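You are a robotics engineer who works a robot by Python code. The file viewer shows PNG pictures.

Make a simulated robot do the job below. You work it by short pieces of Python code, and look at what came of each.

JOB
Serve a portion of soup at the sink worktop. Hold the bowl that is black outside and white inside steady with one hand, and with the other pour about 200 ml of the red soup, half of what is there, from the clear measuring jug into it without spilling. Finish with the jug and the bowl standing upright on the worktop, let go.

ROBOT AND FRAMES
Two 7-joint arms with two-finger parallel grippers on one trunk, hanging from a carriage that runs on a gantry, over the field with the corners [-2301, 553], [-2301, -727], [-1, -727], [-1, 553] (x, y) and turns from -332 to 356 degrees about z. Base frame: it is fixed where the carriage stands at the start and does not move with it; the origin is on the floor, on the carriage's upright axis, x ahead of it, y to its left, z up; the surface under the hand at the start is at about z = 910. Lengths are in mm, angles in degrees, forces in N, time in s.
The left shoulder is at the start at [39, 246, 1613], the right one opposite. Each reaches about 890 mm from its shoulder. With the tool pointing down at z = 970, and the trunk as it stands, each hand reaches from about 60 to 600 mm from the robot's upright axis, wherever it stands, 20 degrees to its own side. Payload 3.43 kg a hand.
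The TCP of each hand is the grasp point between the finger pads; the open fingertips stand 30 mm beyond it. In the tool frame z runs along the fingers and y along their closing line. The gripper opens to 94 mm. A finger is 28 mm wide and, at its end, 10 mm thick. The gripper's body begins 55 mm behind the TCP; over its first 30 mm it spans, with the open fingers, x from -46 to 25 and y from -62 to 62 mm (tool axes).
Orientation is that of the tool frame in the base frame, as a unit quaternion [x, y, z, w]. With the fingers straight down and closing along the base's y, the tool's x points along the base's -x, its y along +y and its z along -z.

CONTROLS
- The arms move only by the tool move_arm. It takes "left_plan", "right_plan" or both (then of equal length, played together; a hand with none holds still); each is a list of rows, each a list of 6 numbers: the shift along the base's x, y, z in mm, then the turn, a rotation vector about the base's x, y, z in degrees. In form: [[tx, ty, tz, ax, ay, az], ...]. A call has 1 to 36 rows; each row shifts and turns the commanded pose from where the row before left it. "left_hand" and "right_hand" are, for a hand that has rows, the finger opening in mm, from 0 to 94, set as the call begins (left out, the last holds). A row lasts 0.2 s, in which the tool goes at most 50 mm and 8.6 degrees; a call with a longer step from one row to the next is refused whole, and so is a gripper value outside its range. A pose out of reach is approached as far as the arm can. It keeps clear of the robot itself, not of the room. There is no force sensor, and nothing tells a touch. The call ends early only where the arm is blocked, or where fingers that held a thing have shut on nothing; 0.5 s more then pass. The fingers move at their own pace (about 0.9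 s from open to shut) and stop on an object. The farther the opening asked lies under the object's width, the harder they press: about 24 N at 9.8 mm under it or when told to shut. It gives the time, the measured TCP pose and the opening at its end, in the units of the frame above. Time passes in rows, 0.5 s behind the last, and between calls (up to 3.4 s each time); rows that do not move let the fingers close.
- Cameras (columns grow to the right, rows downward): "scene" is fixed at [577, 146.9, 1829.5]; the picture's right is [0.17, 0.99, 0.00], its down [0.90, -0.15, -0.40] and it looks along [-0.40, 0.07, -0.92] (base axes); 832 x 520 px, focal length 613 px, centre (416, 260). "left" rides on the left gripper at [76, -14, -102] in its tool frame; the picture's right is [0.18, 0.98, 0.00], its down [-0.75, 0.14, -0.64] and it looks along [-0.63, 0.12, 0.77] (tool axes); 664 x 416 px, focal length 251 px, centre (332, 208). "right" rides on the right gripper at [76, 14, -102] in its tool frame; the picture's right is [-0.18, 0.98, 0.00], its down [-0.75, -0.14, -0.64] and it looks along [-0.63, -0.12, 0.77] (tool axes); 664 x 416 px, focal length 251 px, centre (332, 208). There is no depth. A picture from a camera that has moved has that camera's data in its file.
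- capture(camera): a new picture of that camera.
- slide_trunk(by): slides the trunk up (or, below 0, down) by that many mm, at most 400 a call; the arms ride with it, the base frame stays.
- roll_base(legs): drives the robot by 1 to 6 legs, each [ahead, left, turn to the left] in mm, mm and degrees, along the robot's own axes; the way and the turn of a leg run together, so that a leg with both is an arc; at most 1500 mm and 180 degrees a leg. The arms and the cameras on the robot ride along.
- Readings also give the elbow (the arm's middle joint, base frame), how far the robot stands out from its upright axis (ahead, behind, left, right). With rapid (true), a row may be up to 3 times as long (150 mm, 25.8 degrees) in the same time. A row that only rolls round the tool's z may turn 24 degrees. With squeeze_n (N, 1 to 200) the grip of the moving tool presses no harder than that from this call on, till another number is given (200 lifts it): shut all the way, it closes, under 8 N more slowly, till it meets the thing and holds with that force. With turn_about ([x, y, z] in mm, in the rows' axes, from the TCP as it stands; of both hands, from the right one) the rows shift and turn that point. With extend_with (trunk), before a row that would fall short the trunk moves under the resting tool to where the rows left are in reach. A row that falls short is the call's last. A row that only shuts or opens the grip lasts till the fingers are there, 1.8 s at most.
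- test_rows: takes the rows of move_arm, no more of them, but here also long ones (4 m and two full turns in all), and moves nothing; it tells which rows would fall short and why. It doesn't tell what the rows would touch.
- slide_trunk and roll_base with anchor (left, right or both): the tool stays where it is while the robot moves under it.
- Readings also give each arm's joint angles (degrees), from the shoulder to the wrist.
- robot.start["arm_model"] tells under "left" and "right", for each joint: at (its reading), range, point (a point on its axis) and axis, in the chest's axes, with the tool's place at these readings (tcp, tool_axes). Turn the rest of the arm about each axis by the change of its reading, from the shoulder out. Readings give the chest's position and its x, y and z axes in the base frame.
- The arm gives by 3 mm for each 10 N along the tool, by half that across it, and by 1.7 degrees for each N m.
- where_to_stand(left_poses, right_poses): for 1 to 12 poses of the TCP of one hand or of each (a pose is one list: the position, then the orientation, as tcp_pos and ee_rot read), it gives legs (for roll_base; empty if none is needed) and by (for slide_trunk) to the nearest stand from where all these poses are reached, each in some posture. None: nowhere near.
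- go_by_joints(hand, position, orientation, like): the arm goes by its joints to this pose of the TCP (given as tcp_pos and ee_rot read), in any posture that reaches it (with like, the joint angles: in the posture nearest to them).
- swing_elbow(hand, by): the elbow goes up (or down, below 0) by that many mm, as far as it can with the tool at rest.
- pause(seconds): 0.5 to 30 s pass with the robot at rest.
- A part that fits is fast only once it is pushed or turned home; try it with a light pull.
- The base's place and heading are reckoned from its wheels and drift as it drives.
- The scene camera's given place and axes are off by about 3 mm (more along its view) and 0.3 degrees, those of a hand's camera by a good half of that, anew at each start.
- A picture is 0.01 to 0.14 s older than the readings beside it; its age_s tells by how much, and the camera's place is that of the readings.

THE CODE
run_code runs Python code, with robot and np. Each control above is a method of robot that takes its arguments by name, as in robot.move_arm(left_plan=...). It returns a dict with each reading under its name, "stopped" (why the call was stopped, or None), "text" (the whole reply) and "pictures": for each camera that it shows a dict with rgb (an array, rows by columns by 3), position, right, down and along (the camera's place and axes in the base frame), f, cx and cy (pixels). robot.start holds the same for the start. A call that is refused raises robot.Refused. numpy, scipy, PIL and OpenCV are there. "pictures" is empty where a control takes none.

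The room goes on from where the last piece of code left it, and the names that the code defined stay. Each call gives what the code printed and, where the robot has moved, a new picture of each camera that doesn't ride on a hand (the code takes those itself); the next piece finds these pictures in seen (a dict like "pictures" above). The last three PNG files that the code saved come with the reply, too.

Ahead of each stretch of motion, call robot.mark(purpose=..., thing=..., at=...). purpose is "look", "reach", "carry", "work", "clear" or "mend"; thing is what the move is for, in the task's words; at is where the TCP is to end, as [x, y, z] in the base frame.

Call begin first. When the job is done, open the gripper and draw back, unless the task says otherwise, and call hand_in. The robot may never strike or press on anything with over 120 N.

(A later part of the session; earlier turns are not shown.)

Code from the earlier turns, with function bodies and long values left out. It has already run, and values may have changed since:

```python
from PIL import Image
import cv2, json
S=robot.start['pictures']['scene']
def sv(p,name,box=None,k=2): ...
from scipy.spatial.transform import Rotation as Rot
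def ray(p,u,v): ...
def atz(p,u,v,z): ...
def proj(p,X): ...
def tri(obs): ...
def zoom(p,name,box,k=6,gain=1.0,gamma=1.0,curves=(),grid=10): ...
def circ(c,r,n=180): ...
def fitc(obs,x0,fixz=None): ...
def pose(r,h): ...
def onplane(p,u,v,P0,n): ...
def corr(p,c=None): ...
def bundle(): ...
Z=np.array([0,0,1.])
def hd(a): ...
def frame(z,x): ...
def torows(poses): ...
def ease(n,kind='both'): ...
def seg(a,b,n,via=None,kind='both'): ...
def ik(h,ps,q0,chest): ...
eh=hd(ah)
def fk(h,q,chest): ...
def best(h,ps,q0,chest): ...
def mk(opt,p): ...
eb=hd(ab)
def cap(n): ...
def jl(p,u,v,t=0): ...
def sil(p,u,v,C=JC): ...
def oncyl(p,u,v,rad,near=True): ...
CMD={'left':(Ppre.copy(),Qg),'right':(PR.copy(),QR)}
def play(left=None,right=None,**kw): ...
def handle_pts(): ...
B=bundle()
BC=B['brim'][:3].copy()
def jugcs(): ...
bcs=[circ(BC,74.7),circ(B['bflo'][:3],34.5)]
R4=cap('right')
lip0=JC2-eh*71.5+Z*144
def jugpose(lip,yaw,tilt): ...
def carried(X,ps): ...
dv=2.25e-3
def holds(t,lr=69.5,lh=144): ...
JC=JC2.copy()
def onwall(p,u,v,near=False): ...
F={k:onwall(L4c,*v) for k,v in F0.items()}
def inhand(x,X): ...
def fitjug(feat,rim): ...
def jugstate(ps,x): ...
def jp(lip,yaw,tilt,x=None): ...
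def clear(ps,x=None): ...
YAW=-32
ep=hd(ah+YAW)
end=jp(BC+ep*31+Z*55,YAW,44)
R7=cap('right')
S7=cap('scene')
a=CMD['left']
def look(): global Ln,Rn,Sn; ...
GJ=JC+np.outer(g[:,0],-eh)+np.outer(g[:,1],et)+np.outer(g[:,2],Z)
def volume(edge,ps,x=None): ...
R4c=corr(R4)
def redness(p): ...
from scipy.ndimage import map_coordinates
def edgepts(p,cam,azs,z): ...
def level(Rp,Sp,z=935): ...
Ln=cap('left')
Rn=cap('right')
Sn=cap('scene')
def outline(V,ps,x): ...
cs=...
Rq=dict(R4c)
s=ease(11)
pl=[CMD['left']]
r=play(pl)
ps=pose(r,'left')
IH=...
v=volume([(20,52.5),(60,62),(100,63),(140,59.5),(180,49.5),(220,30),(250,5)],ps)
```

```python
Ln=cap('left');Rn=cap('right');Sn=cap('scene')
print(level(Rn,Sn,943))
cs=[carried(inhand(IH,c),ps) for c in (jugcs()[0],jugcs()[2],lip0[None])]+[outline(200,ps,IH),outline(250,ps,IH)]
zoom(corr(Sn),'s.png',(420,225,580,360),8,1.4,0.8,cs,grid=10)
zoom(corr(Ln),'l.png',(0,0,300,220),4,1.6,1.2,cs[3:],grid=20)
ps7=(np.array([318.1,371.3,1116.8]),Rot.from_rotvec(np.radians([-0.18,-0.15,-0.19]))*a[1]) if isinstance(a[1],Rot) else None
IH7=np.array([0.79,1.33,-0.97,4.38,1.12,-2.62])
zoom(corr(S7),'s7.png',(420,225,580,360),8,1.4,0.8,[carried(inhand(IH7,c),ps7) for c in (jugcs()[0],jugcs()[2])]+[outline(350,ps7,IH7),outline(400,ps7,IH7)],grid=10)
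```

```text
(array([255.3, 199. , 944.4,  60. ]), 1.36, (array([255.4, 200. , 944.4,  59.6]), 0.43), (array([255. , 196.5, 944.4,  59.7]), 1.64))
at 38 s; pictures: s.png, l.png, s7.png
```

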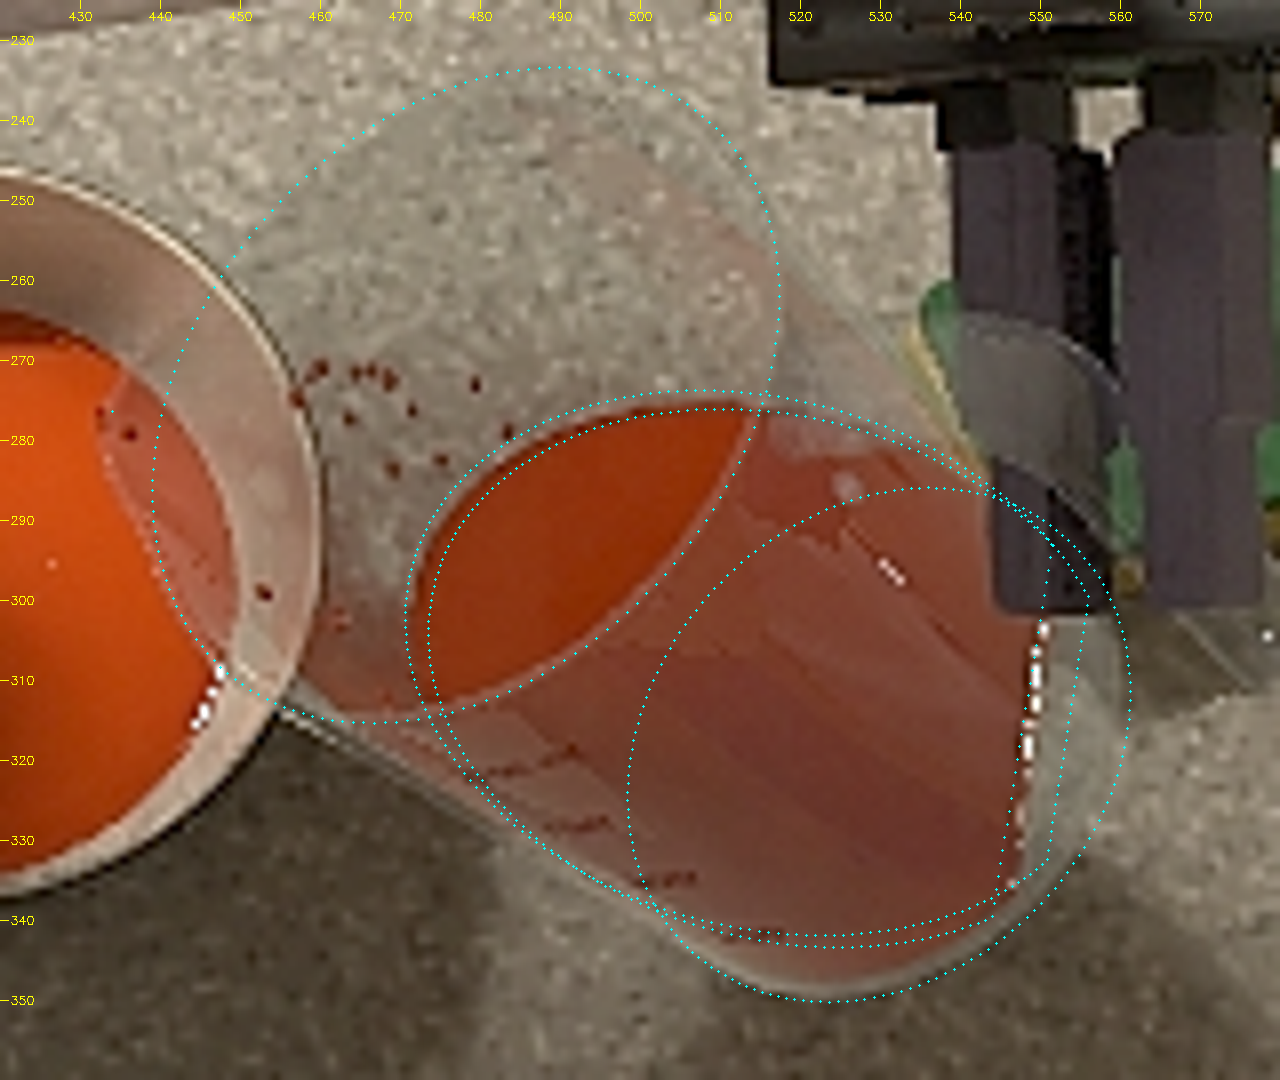

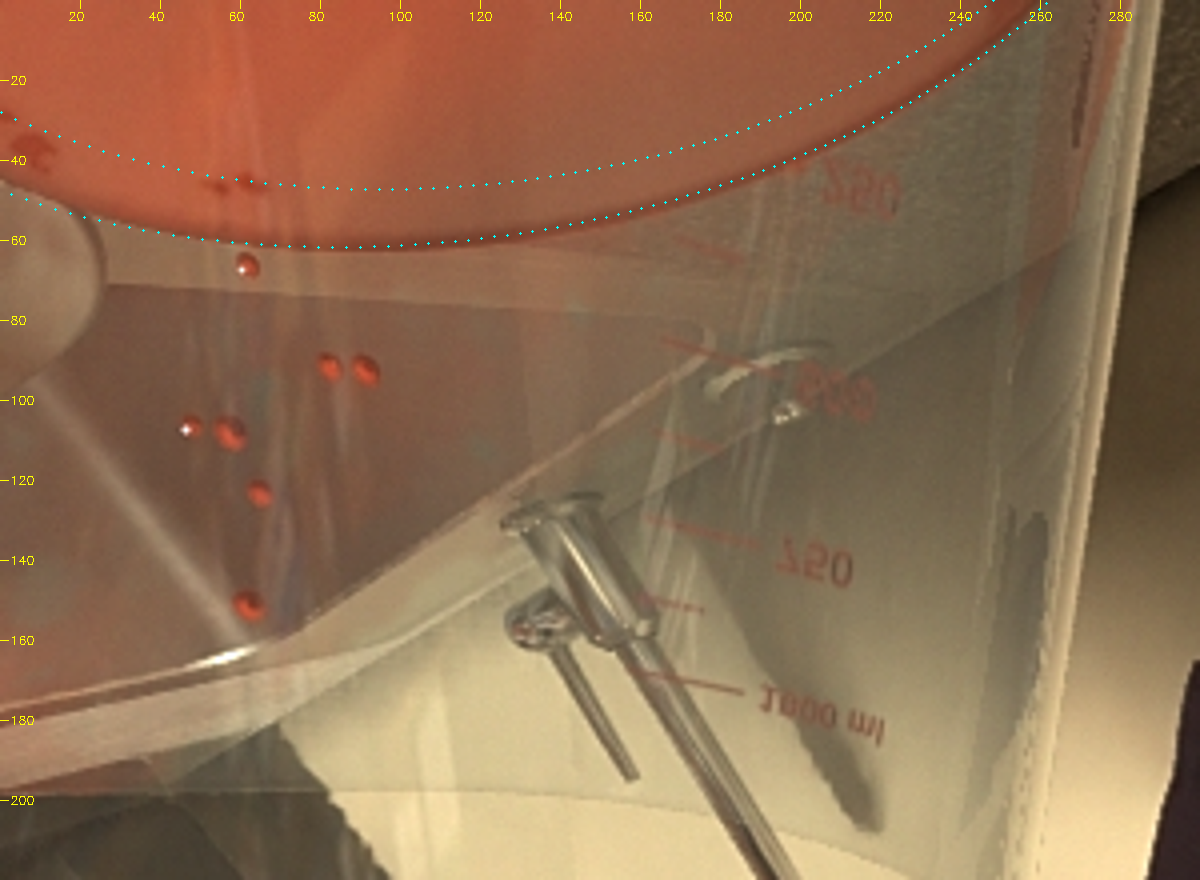

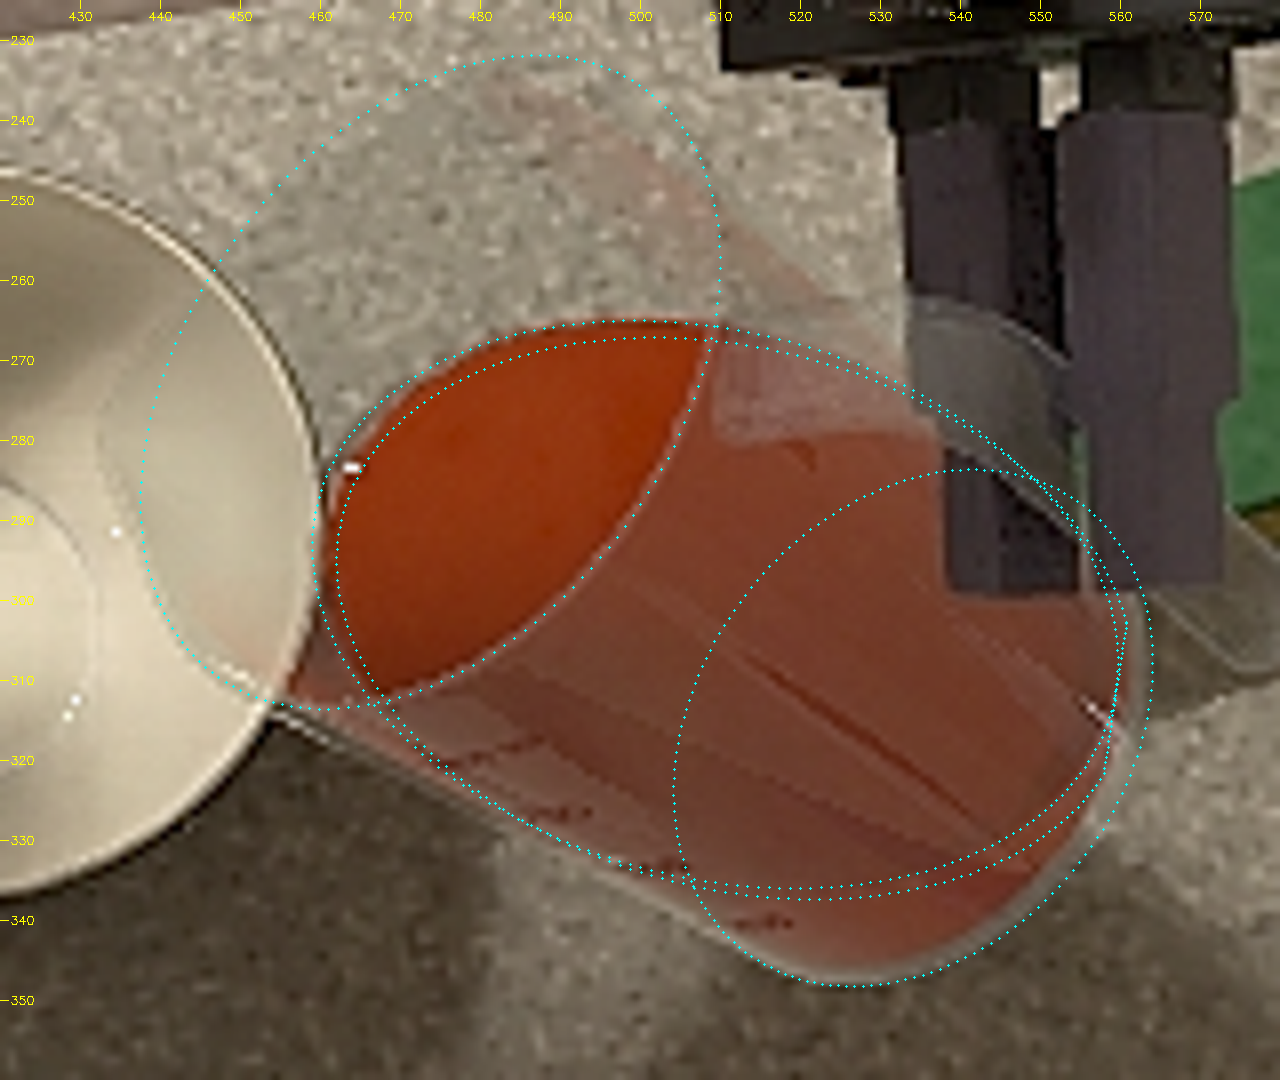

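```python
def gray(p): return np.asarray(p['rgb']).astype(np.float32).mean(2)
def ridge(p,cam,c,rad,azs,half=2.5):
    im=cv2.GaussianBlur(gray(p),(0,0),0.6);o=[]
    for a_ in azs:
        rr=np.arange(rad-half-2,rad+half+2,0.1)
        val=np.mean([map_coordinates(im,(proj(cam,c+np.outer(rr,hd(a_+d)))-.5).T[::-1],order=3) for d in (-3,-1.5,0,1.5,3)],0)
        w=18;d=val[:-2*w]+val[2*w:]-2*val[w:-w];i=np.argmax(d)+w
        o.append(tuple(proj(cam,c+rr[i]*hd(a_))))
    return o
Sc=corr(S);fl=B['bflo'][:3]
fR=ridge(R7,R4c,fl,34.5,range(-60,150,10));fS=ridge(S7,Sc,fl+[0,-1.5,0],34.5,list(range(60,180,10))+list(range(280,345,10)))
print('floor',fitc([(R4c,fR),(Sc,fS)],[255,199,919,34]))
for z in (917,919,921): print(z,fitc([(R4c,fR)],[255,199,919,34],z),fitc([(Sc,fS)],[255,199,919,34],z))
oR=edgepts(Rn,R4c,range(-30,200,6),944);oS=edgepts(Sn,Sc,list(range(135,225,6))+list(range(285,420,6)),944)
print('soup',fitc([(R4c,oR),(Sc,oS)],[255,199,944,60]))
for z in (941,943,945): print(z,fitc([(R4c,oR)],[255,199,944,60],z),fitc([(Sc,oS)],[255,199,944,60],z))
zoom(Rn,'r.png',(420,20,540,200),6,1,1);zoom(R7,'r2.png',(350,50,470,170),8,1,2.2)
```

```text
floor (array([255.8, 199.7, 917.3,  35. ]), 0.69)
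917 (array([255.7, 200.2, 917. ,  35.3]), 0.32) (array([255.9, 198.4, 917. ,  34.7]), 0.22)
919 (array([254.6, 199.5, 919. ,  34.9]), 0.32) (array([256.6, 198.3, 919. ,  34.7]), 0.22)
921 (array([253.6, 198.7, 921. ,  34.5]), 0.32) (array([257.3, 198.2, 921. ,  34.6]), 0.22)
soup (array([256.3, 200.4, 942.8,  60.3]), 1.2)
941 (array([257.4, 201.3, 941. ,  61. ]), 0.44) (array([255.7, 200.3, 941. ,  60.4]), 1.65)
943 (array([256.2, 200.4, 943. ,  60.2]), 0.44) (array([256.5, 200.1, 943. ,  60.3]), 1.65)
945 (array([254.9, 199.6, 945. ,  59.4]), 0.44) (array([257.2, 200. , 945. ,  60.2]), 1.65)
at 38 s; pictures: r.png, r2.png
```

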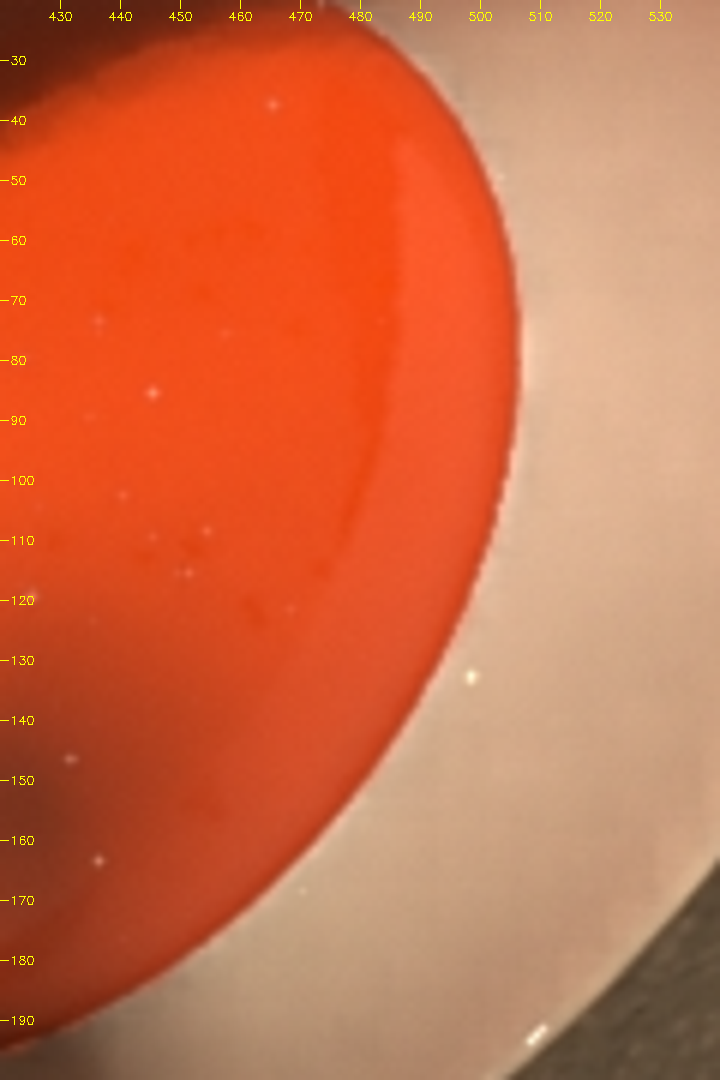

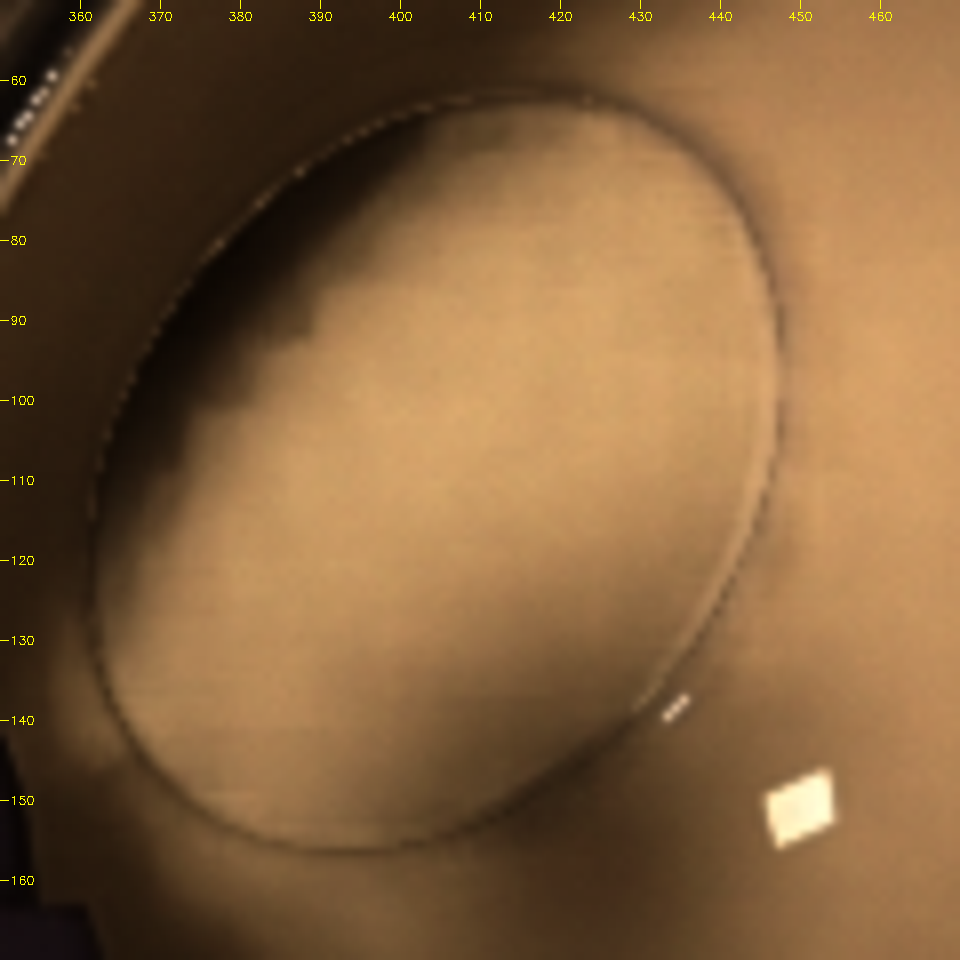

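```python
end=jp(lip0+Z*14,0,0)
pl=seg(CMD['left'],end,14,via=[CMD['left'][0]*0.6+end[0]*0.4+Z*25+ep*16,end[0]+Z*45])
print([clear(p) for p in pl]);assert min(clear(p)[0] for p in pl)>12
robot.mark(purpose='carry',thing='clear measuring jug',at=[float(v) for v in end[0]-Z*14])
r=play(pl);ps=pose(r,'left')
Ln=cap('left');Rn=cap('right');Sn=cap('scene');print(jugstate(ps,IH))
zoom(Ln,'l.png',(0,0,400,340),3,1.6,1.2,grid=20)
Rq=dict(R4c);Rq['rgb']=Rn['rgb']
zoom(Rq,'r.png',(460,170,664,400),5,1.2,1,[carried(inhand(IH,jugcs()[2]),ps)],grid=20)
zoom(Sn,'s.png',(340,220,600,470),4,1.4,0.8,grid=20)
```

```text
[(20.9, 942.5), (21.2, 942.6), (21.9, 942.8), (23.0, 943.0), (24.7, 942.7), (27.4, 942.0), (30.7, 940.9), (35.3, 939.3), (40.6, 937.4), (46.4, 935.0), (52.3, 932.3), (57.8, 929.2), (61.4, 926.5), (63.4, 924.8), (64.1, 924.0)]
t 41.1 stopped None
left [ 415.7  346.4 1024.3] err [-1.2  0.4  1.2] [ 0.39  0.19 -0.05] open 13.5 [-17.5, 29.9, -28.3, 84.7, 30.2, -6.6, 41.3] [-26.2, 402.3, 1316.7]
{'lip': array([ 450.4,  182.6, 1067.9]), 'tilt': 0.44, 'az': -63.7, 'side': -0.14, 'low': array([462.1, 208.5, 924.1])}
at 41 s; pictures: scene, l.png, r.png, s.png
```

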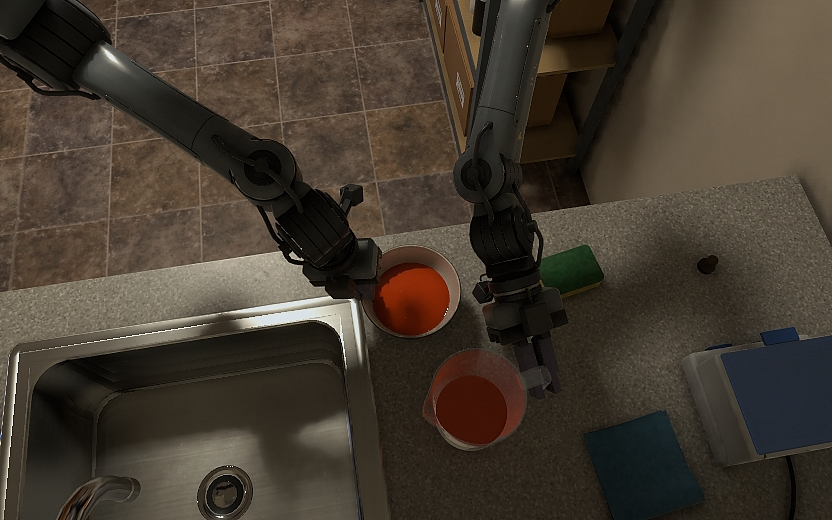

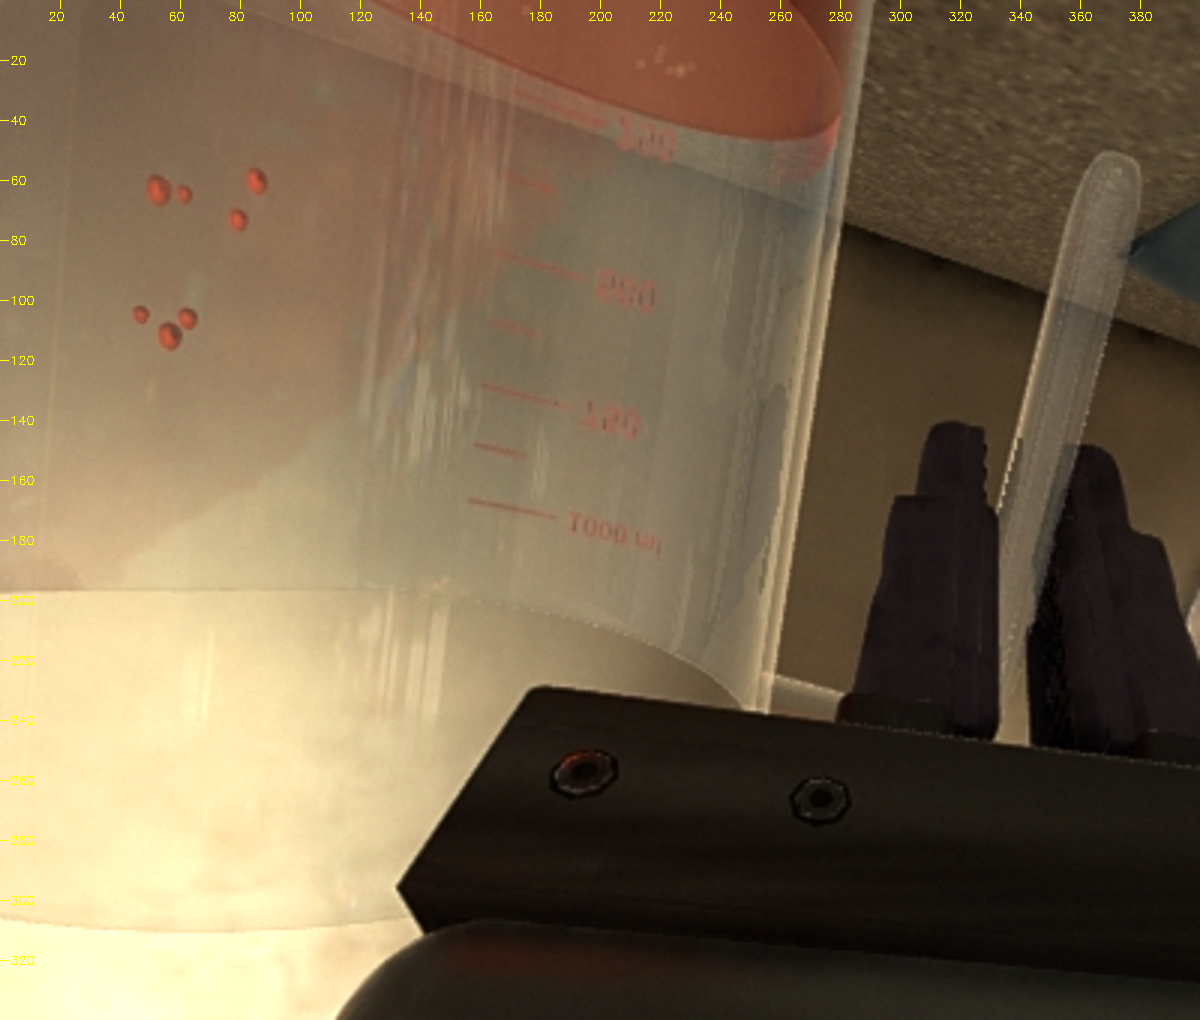

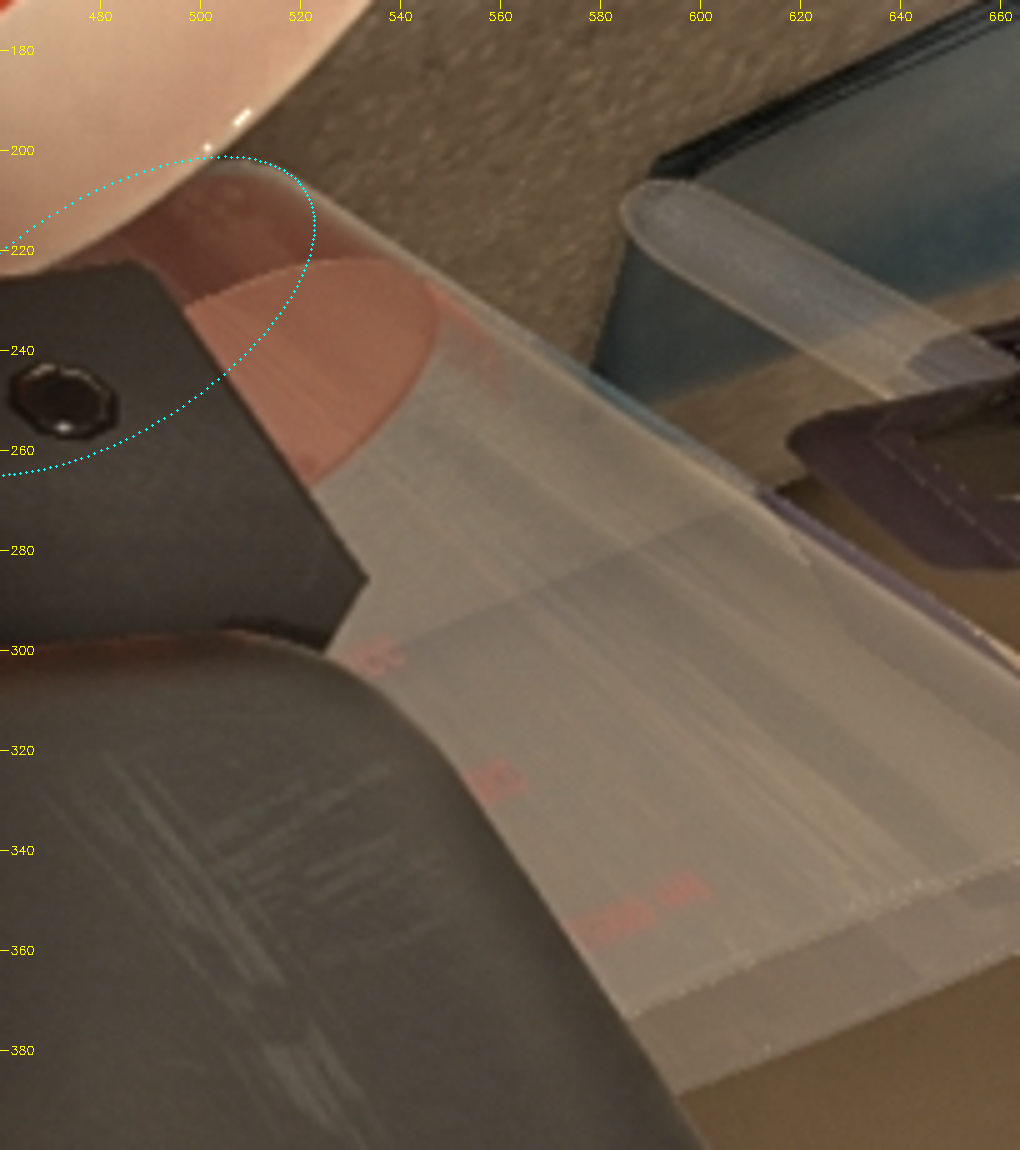

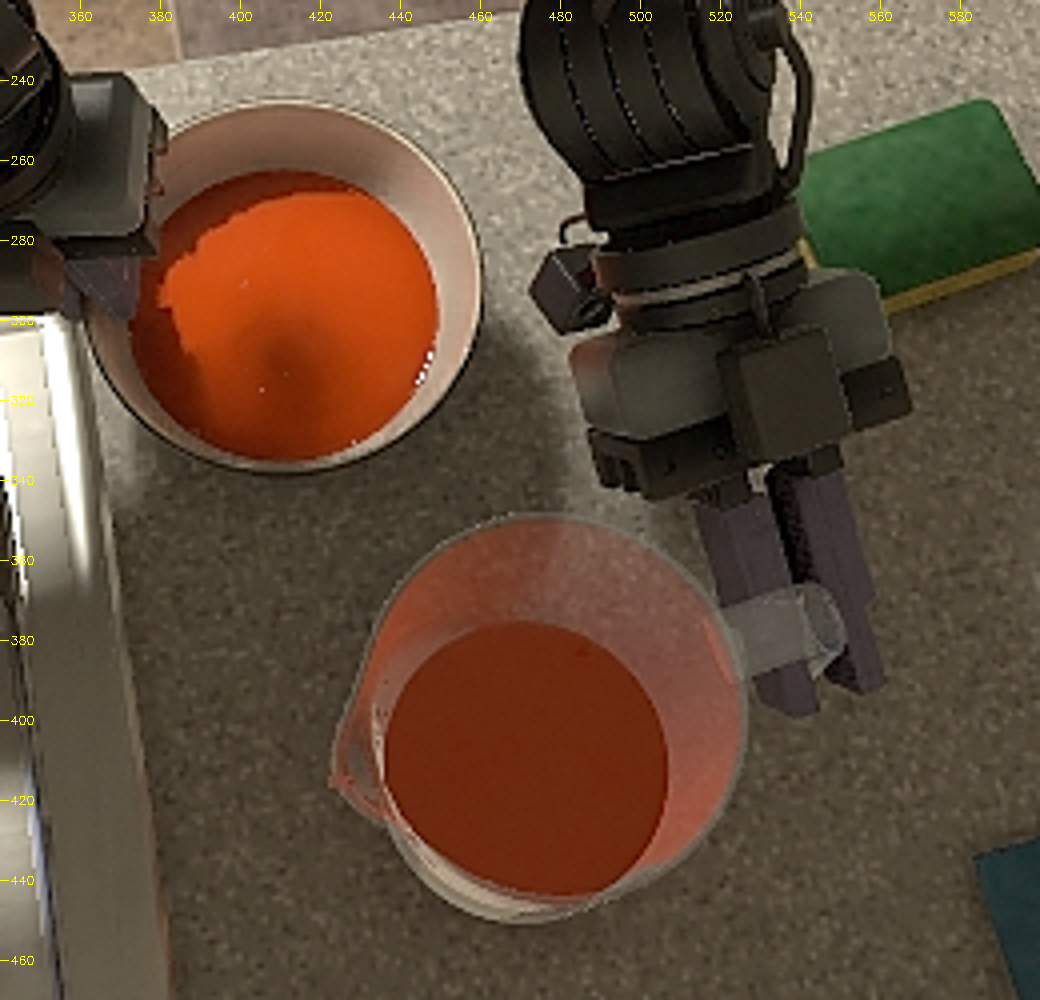

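```python
IH=fitjug({'500a':(166,84),'750a':(160.5,128.3),'750b':(189.3,135.8),'1000a':(156,166.5),'1000b':(185.7,172.7),'ml':(220,183),'hend':(371,50.5)},
 [(20,197),(110,196.7),(140,198),(200,208.3),(240,228.5),(20,307.7),(70,310.7),(120,308)])
print(volume([(130,3),(160,17),(195,30.5),(220,39.5),(250,46.5)],ps),jugstate(ps,IH))
end=jp(lip0-Z*2.0,0,0)
pl=seg(CMD['left'],end,5)
r=play(pl);ps=pose(r,'left');print(jugstate(ps,IH))
Lp=Ln;Ln=cap('left');Rn=cap('right');Sn=cap('scene')
zoom(Ln,'l.png',(0,0,400,340),3,1.6,1.2,grid=20)
Image.fromarray(np.concatenate([np.asarray(p['rgb'])[170:400,460:664] for p in (R4,Rn)],1)).resize((1224,690),Image.BICUBIC).save('r.png')
Image.fromarray(np.concatenate([np.asarray(p['rgb'])[340:465,410:570] for p in (S,Sn)],1)).resize((1280,500),Image.BICUBIC).save('s.png')
```

```text
in hand [ 0.29  0.92 -0.72  4.31  1.46 -2.52] rms 1.0106420945978807
[(956.1, 215), (956.2, 215), (956.0, 214), (956.6, 219), (957.4, 225)] {'lip': array([ 450.7,  182.3, 1067.4]), 'tilt': 0.73, 'az': -53.4, 'side': -0.35, 'low': array([469.4, 213.3, 923.6])}
t 42.4 stopped None
left [ 417.3  348.  1008.5] err [0.4 1.8 1.6] [ 0.07 -0.18  0.11] open 13.4 [-16.2, 28.3, -28.4, 80.4, 29.9, -3.3, 42.4] [-20.3, 394.5, 1315.2]
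{'lip': array([ 452.1,  184.3, 1053.5]), 'tilt': 0.2, 'az': -158.3, 'side': 0.19, 'low': array([394.9, 236.1, 909.4])}
at 42 s; pictures: scene, l.png, r.png, s.png
```

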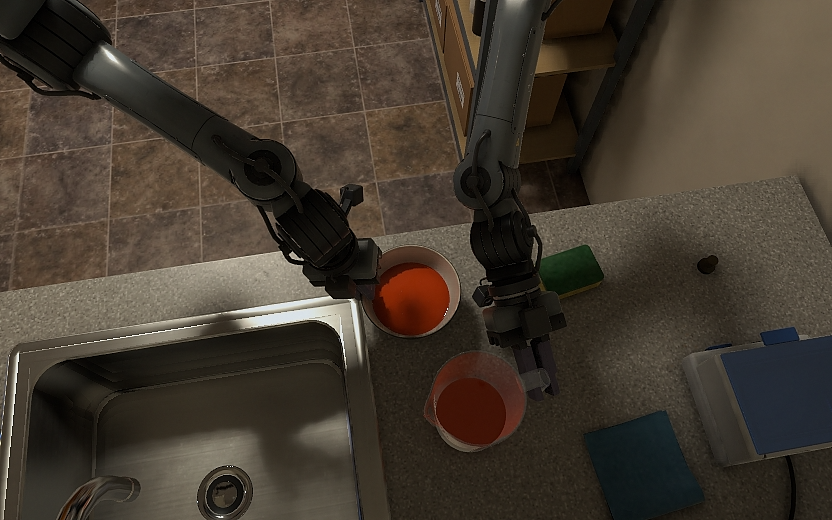

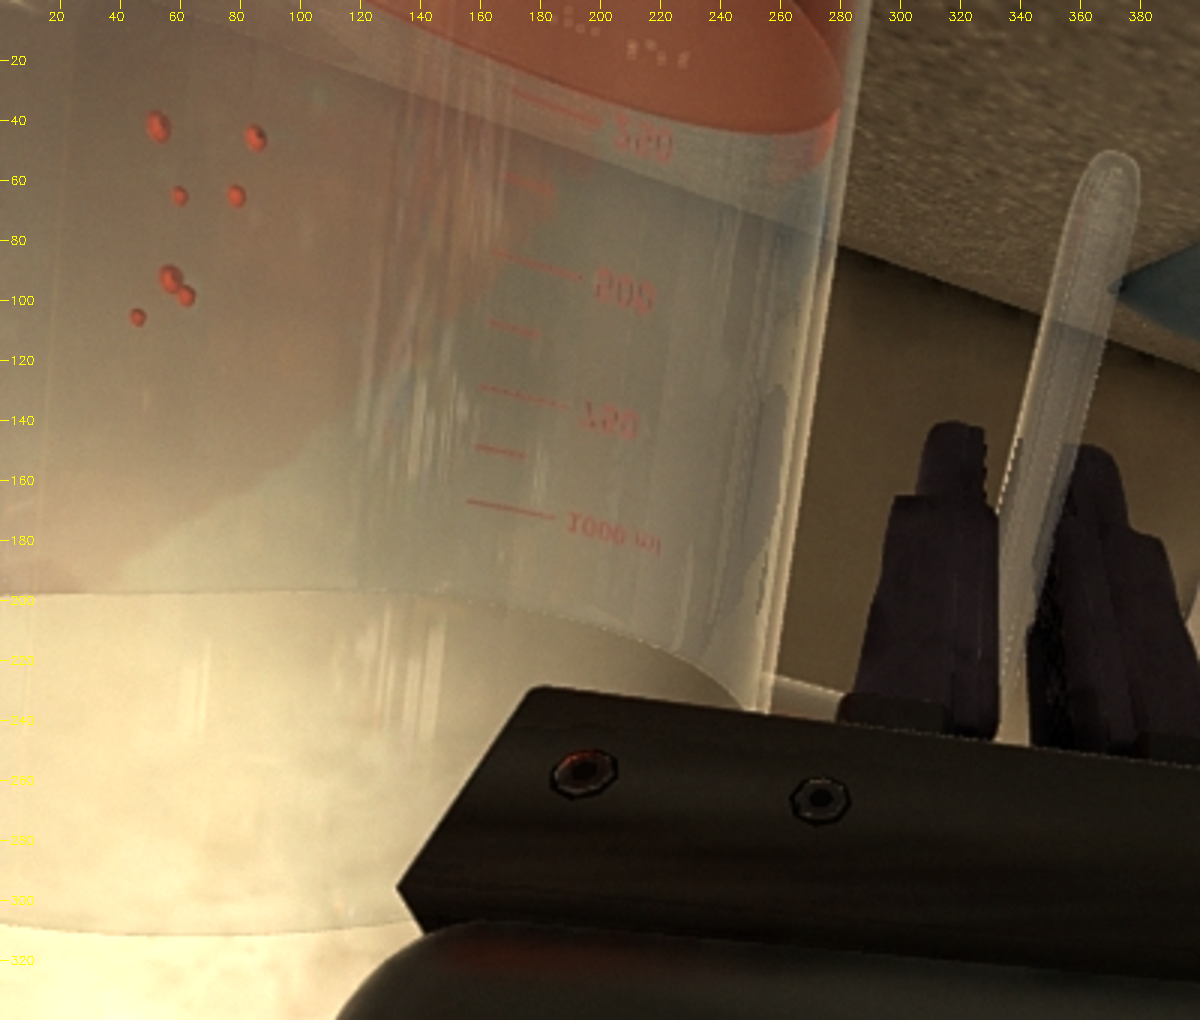

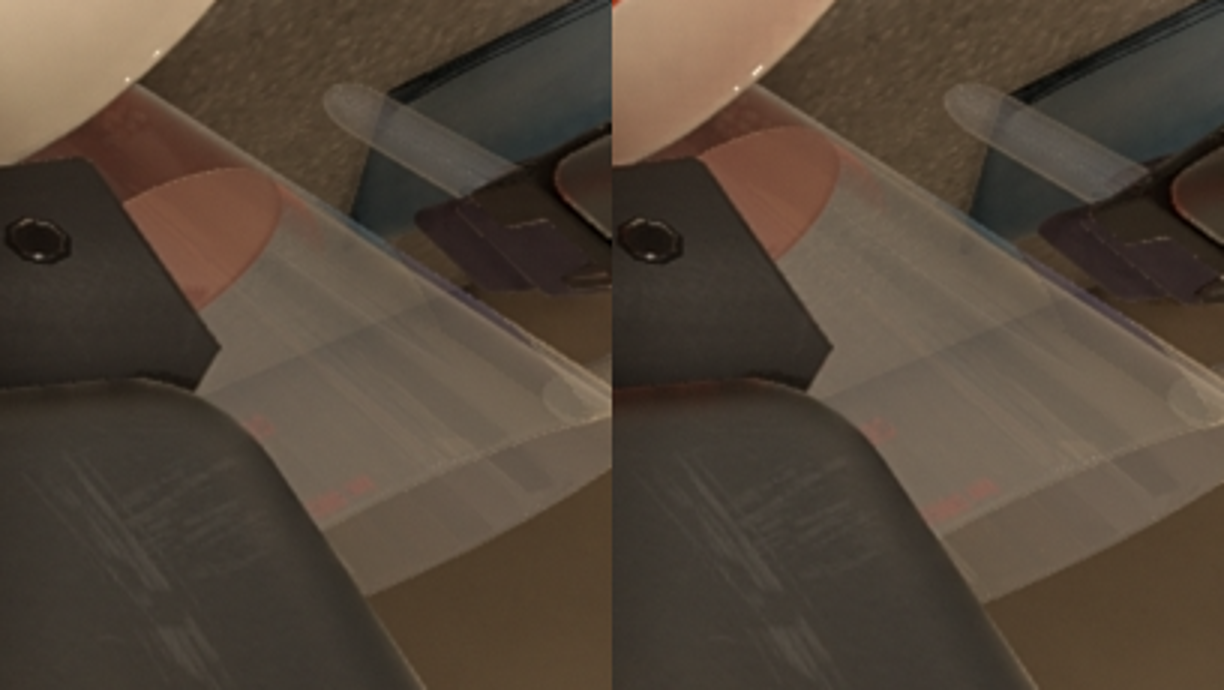

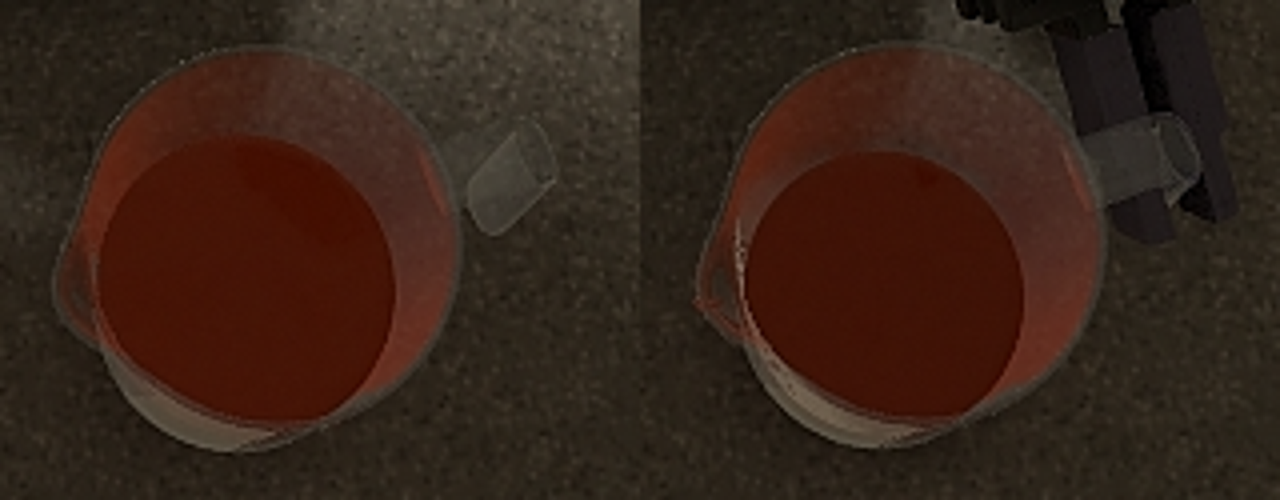

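```python
a=CMD['left'];b=CMD['right'];za=a[1].apply([0,0,1]);zr=b[1].apply([0,0,1])
ea=a[0]-za*125+Z*65+eh*25;eb_=b[0]-zr*120+eb*35
robot.mark(purpose='clear',thing='bowl and clear measuring jug',at=[float(v) for v in ea])
r=play([a,a],[b,b],left_hand=30,right_hand=32)
assert r['left_opening']>26 and r['right_opening']>26
r=play(seg(a,(ea,a[1]),10,via=[a[0]-za*70,a[0]-za*120]),seg(b,(eb_,b[1]),10,via=[b[0]-zr*50,b[0]-zr*90]))
Ln=cap('left');Rn=cap('right');Sn=cap('scene')
sv(Ln,'l.png');sv(Rn,'r.png');zoom(Sn,'s.png',(340,220,620,470),4,1.4,0.8,grid=0)
```

```text
t 43.4 stopped None
left [ 415.7  346.5 1007.7] err [-1.2  0.3  0.8] [ 0.07 -0.18  0.11] open 29.4 [-16.1, 28.2, -28.5, 80.1, 29.9, -3.1, 42.4] [-22.7, 394.2, 1311.5]
right [239.6 127.2 988. ] err [-0.4  0.   1. ] [-0.12 -0.09 -0.25] open 32.1 [-9.1, -8.8, -49.7, 76.9, 17.0, -66.2, 43.8] [6.7, -170.9, 1282.4]
t 45.9 stopped None
left [ 301.5  356.9 1127.3] err [-0.1  1.4  1.6] [-0.   -0.02  0.19] open 29.4 [-42.8, 44.2, -25.0, 114.0, 42.8, -10.8, 40.2] [-109.5, 475.1, 1409.8]
right [ 227.5   66.8 1106.2] err [-0.  -1.7  1.8] [-0.12 -0.09 -0.25] open 32.1 [-9.9, 5.0, -57.2, 107.6, 25.1, -86.6, 43.5] [-3.9, -247.7, 1280.3]
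at 46 s; pictures: scene, l.png, r.png, s.png
```

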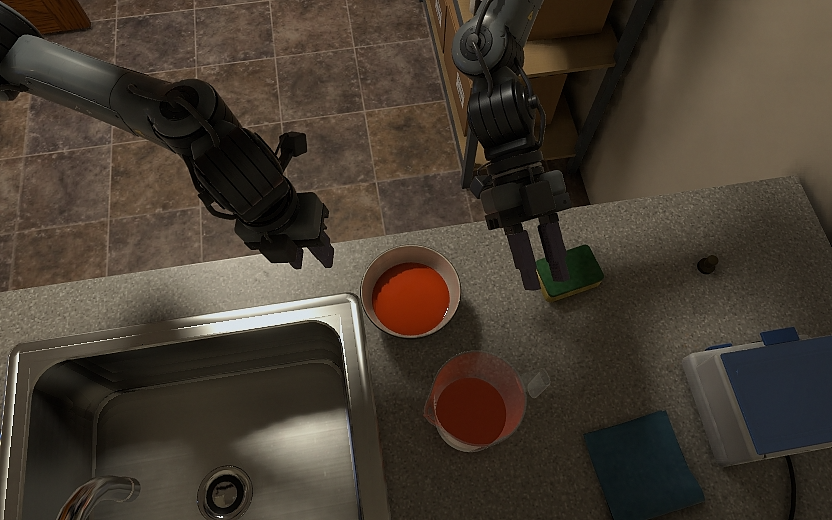

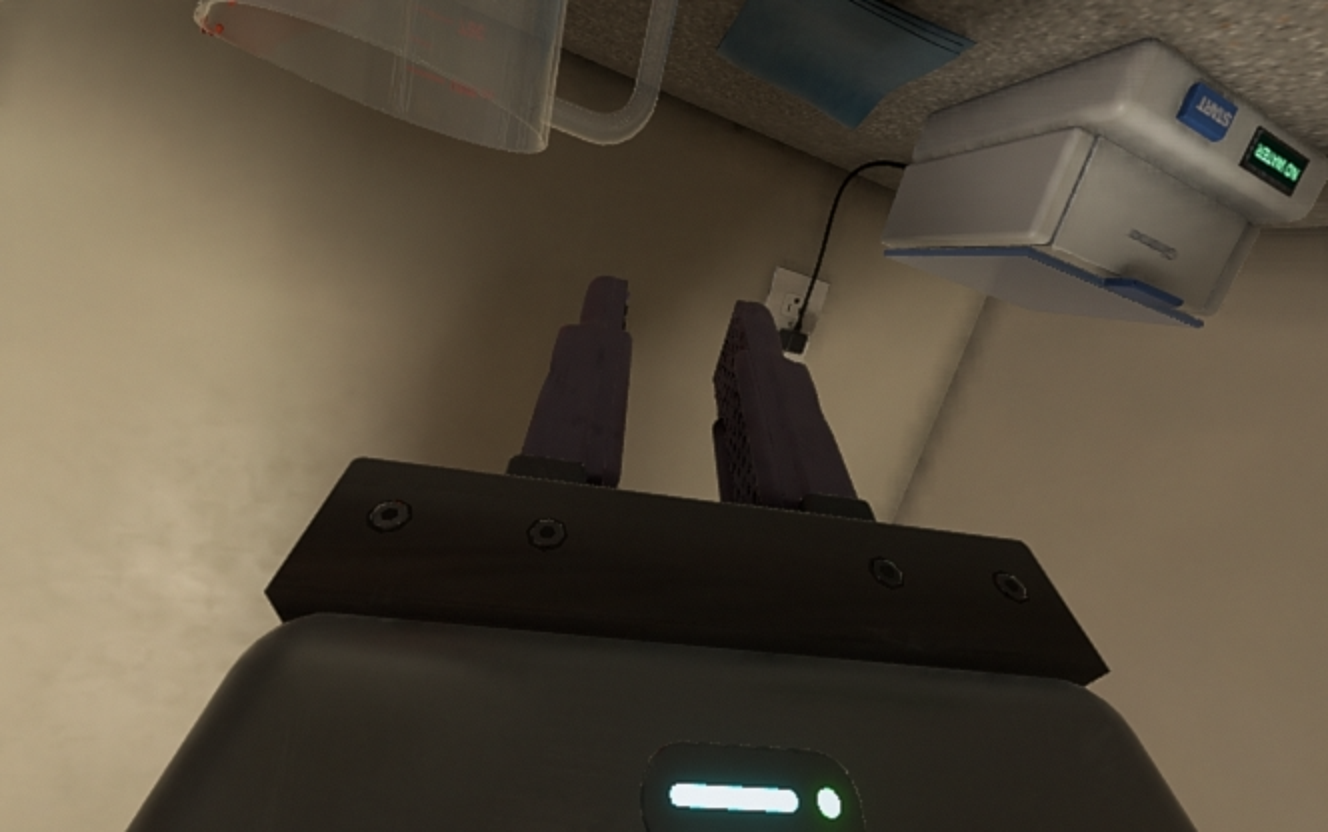

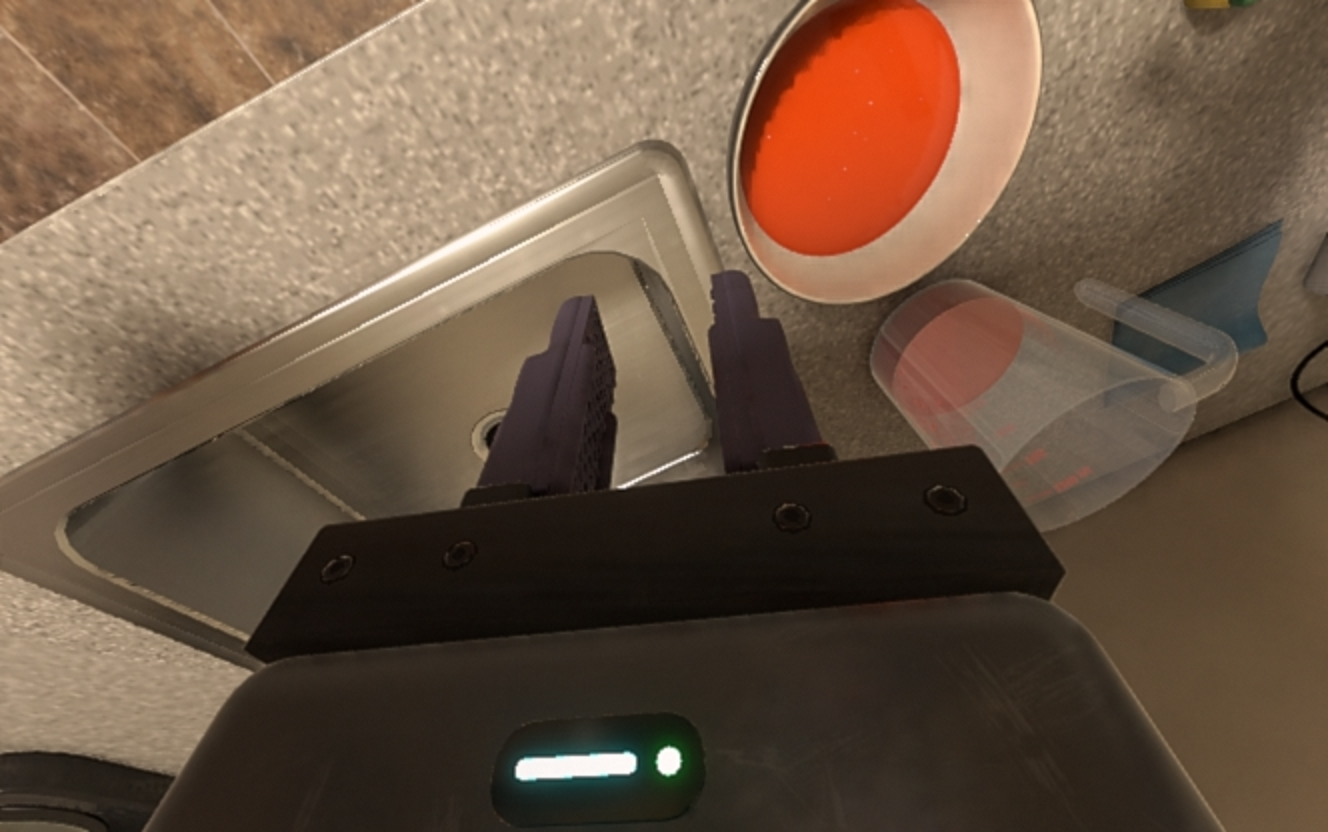

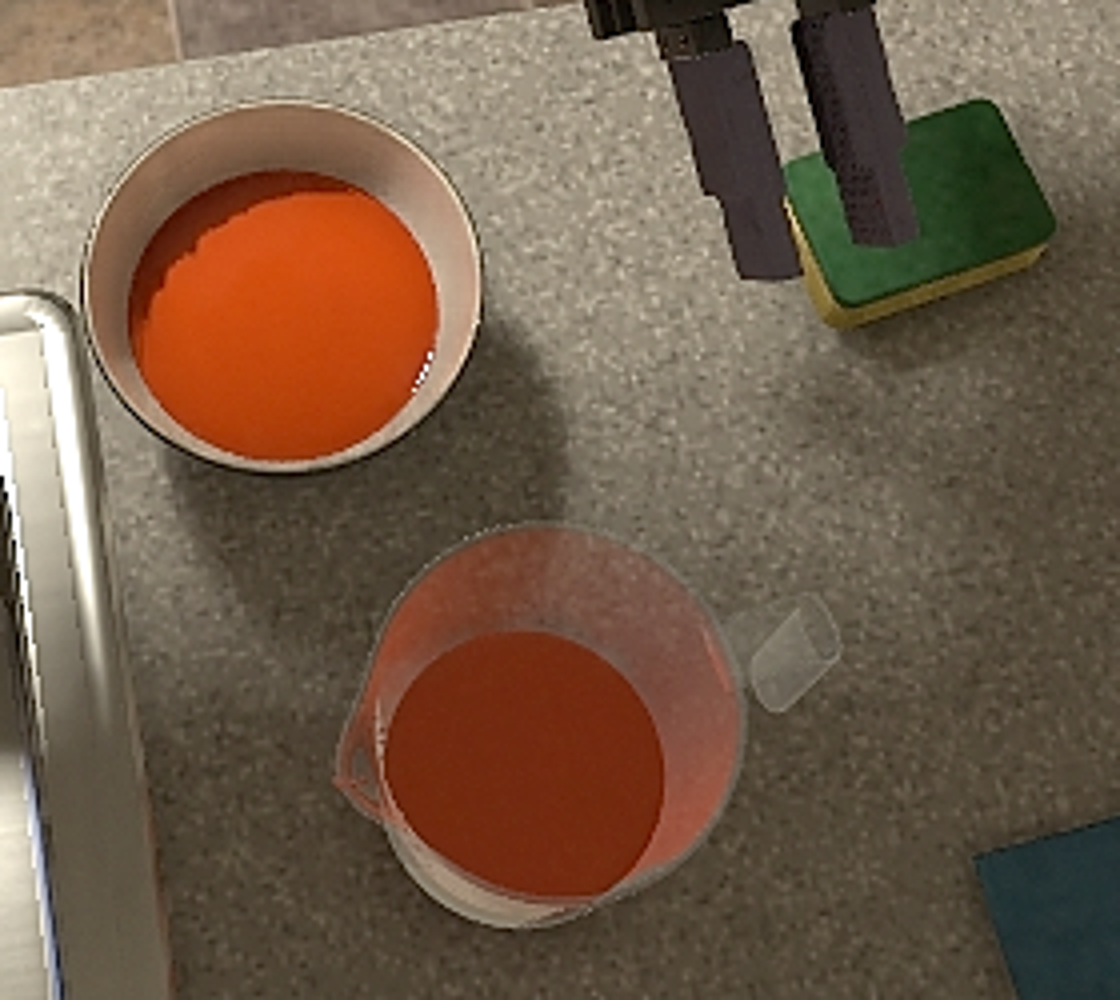

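Request:
hand_in()

```text
Handed in.
```

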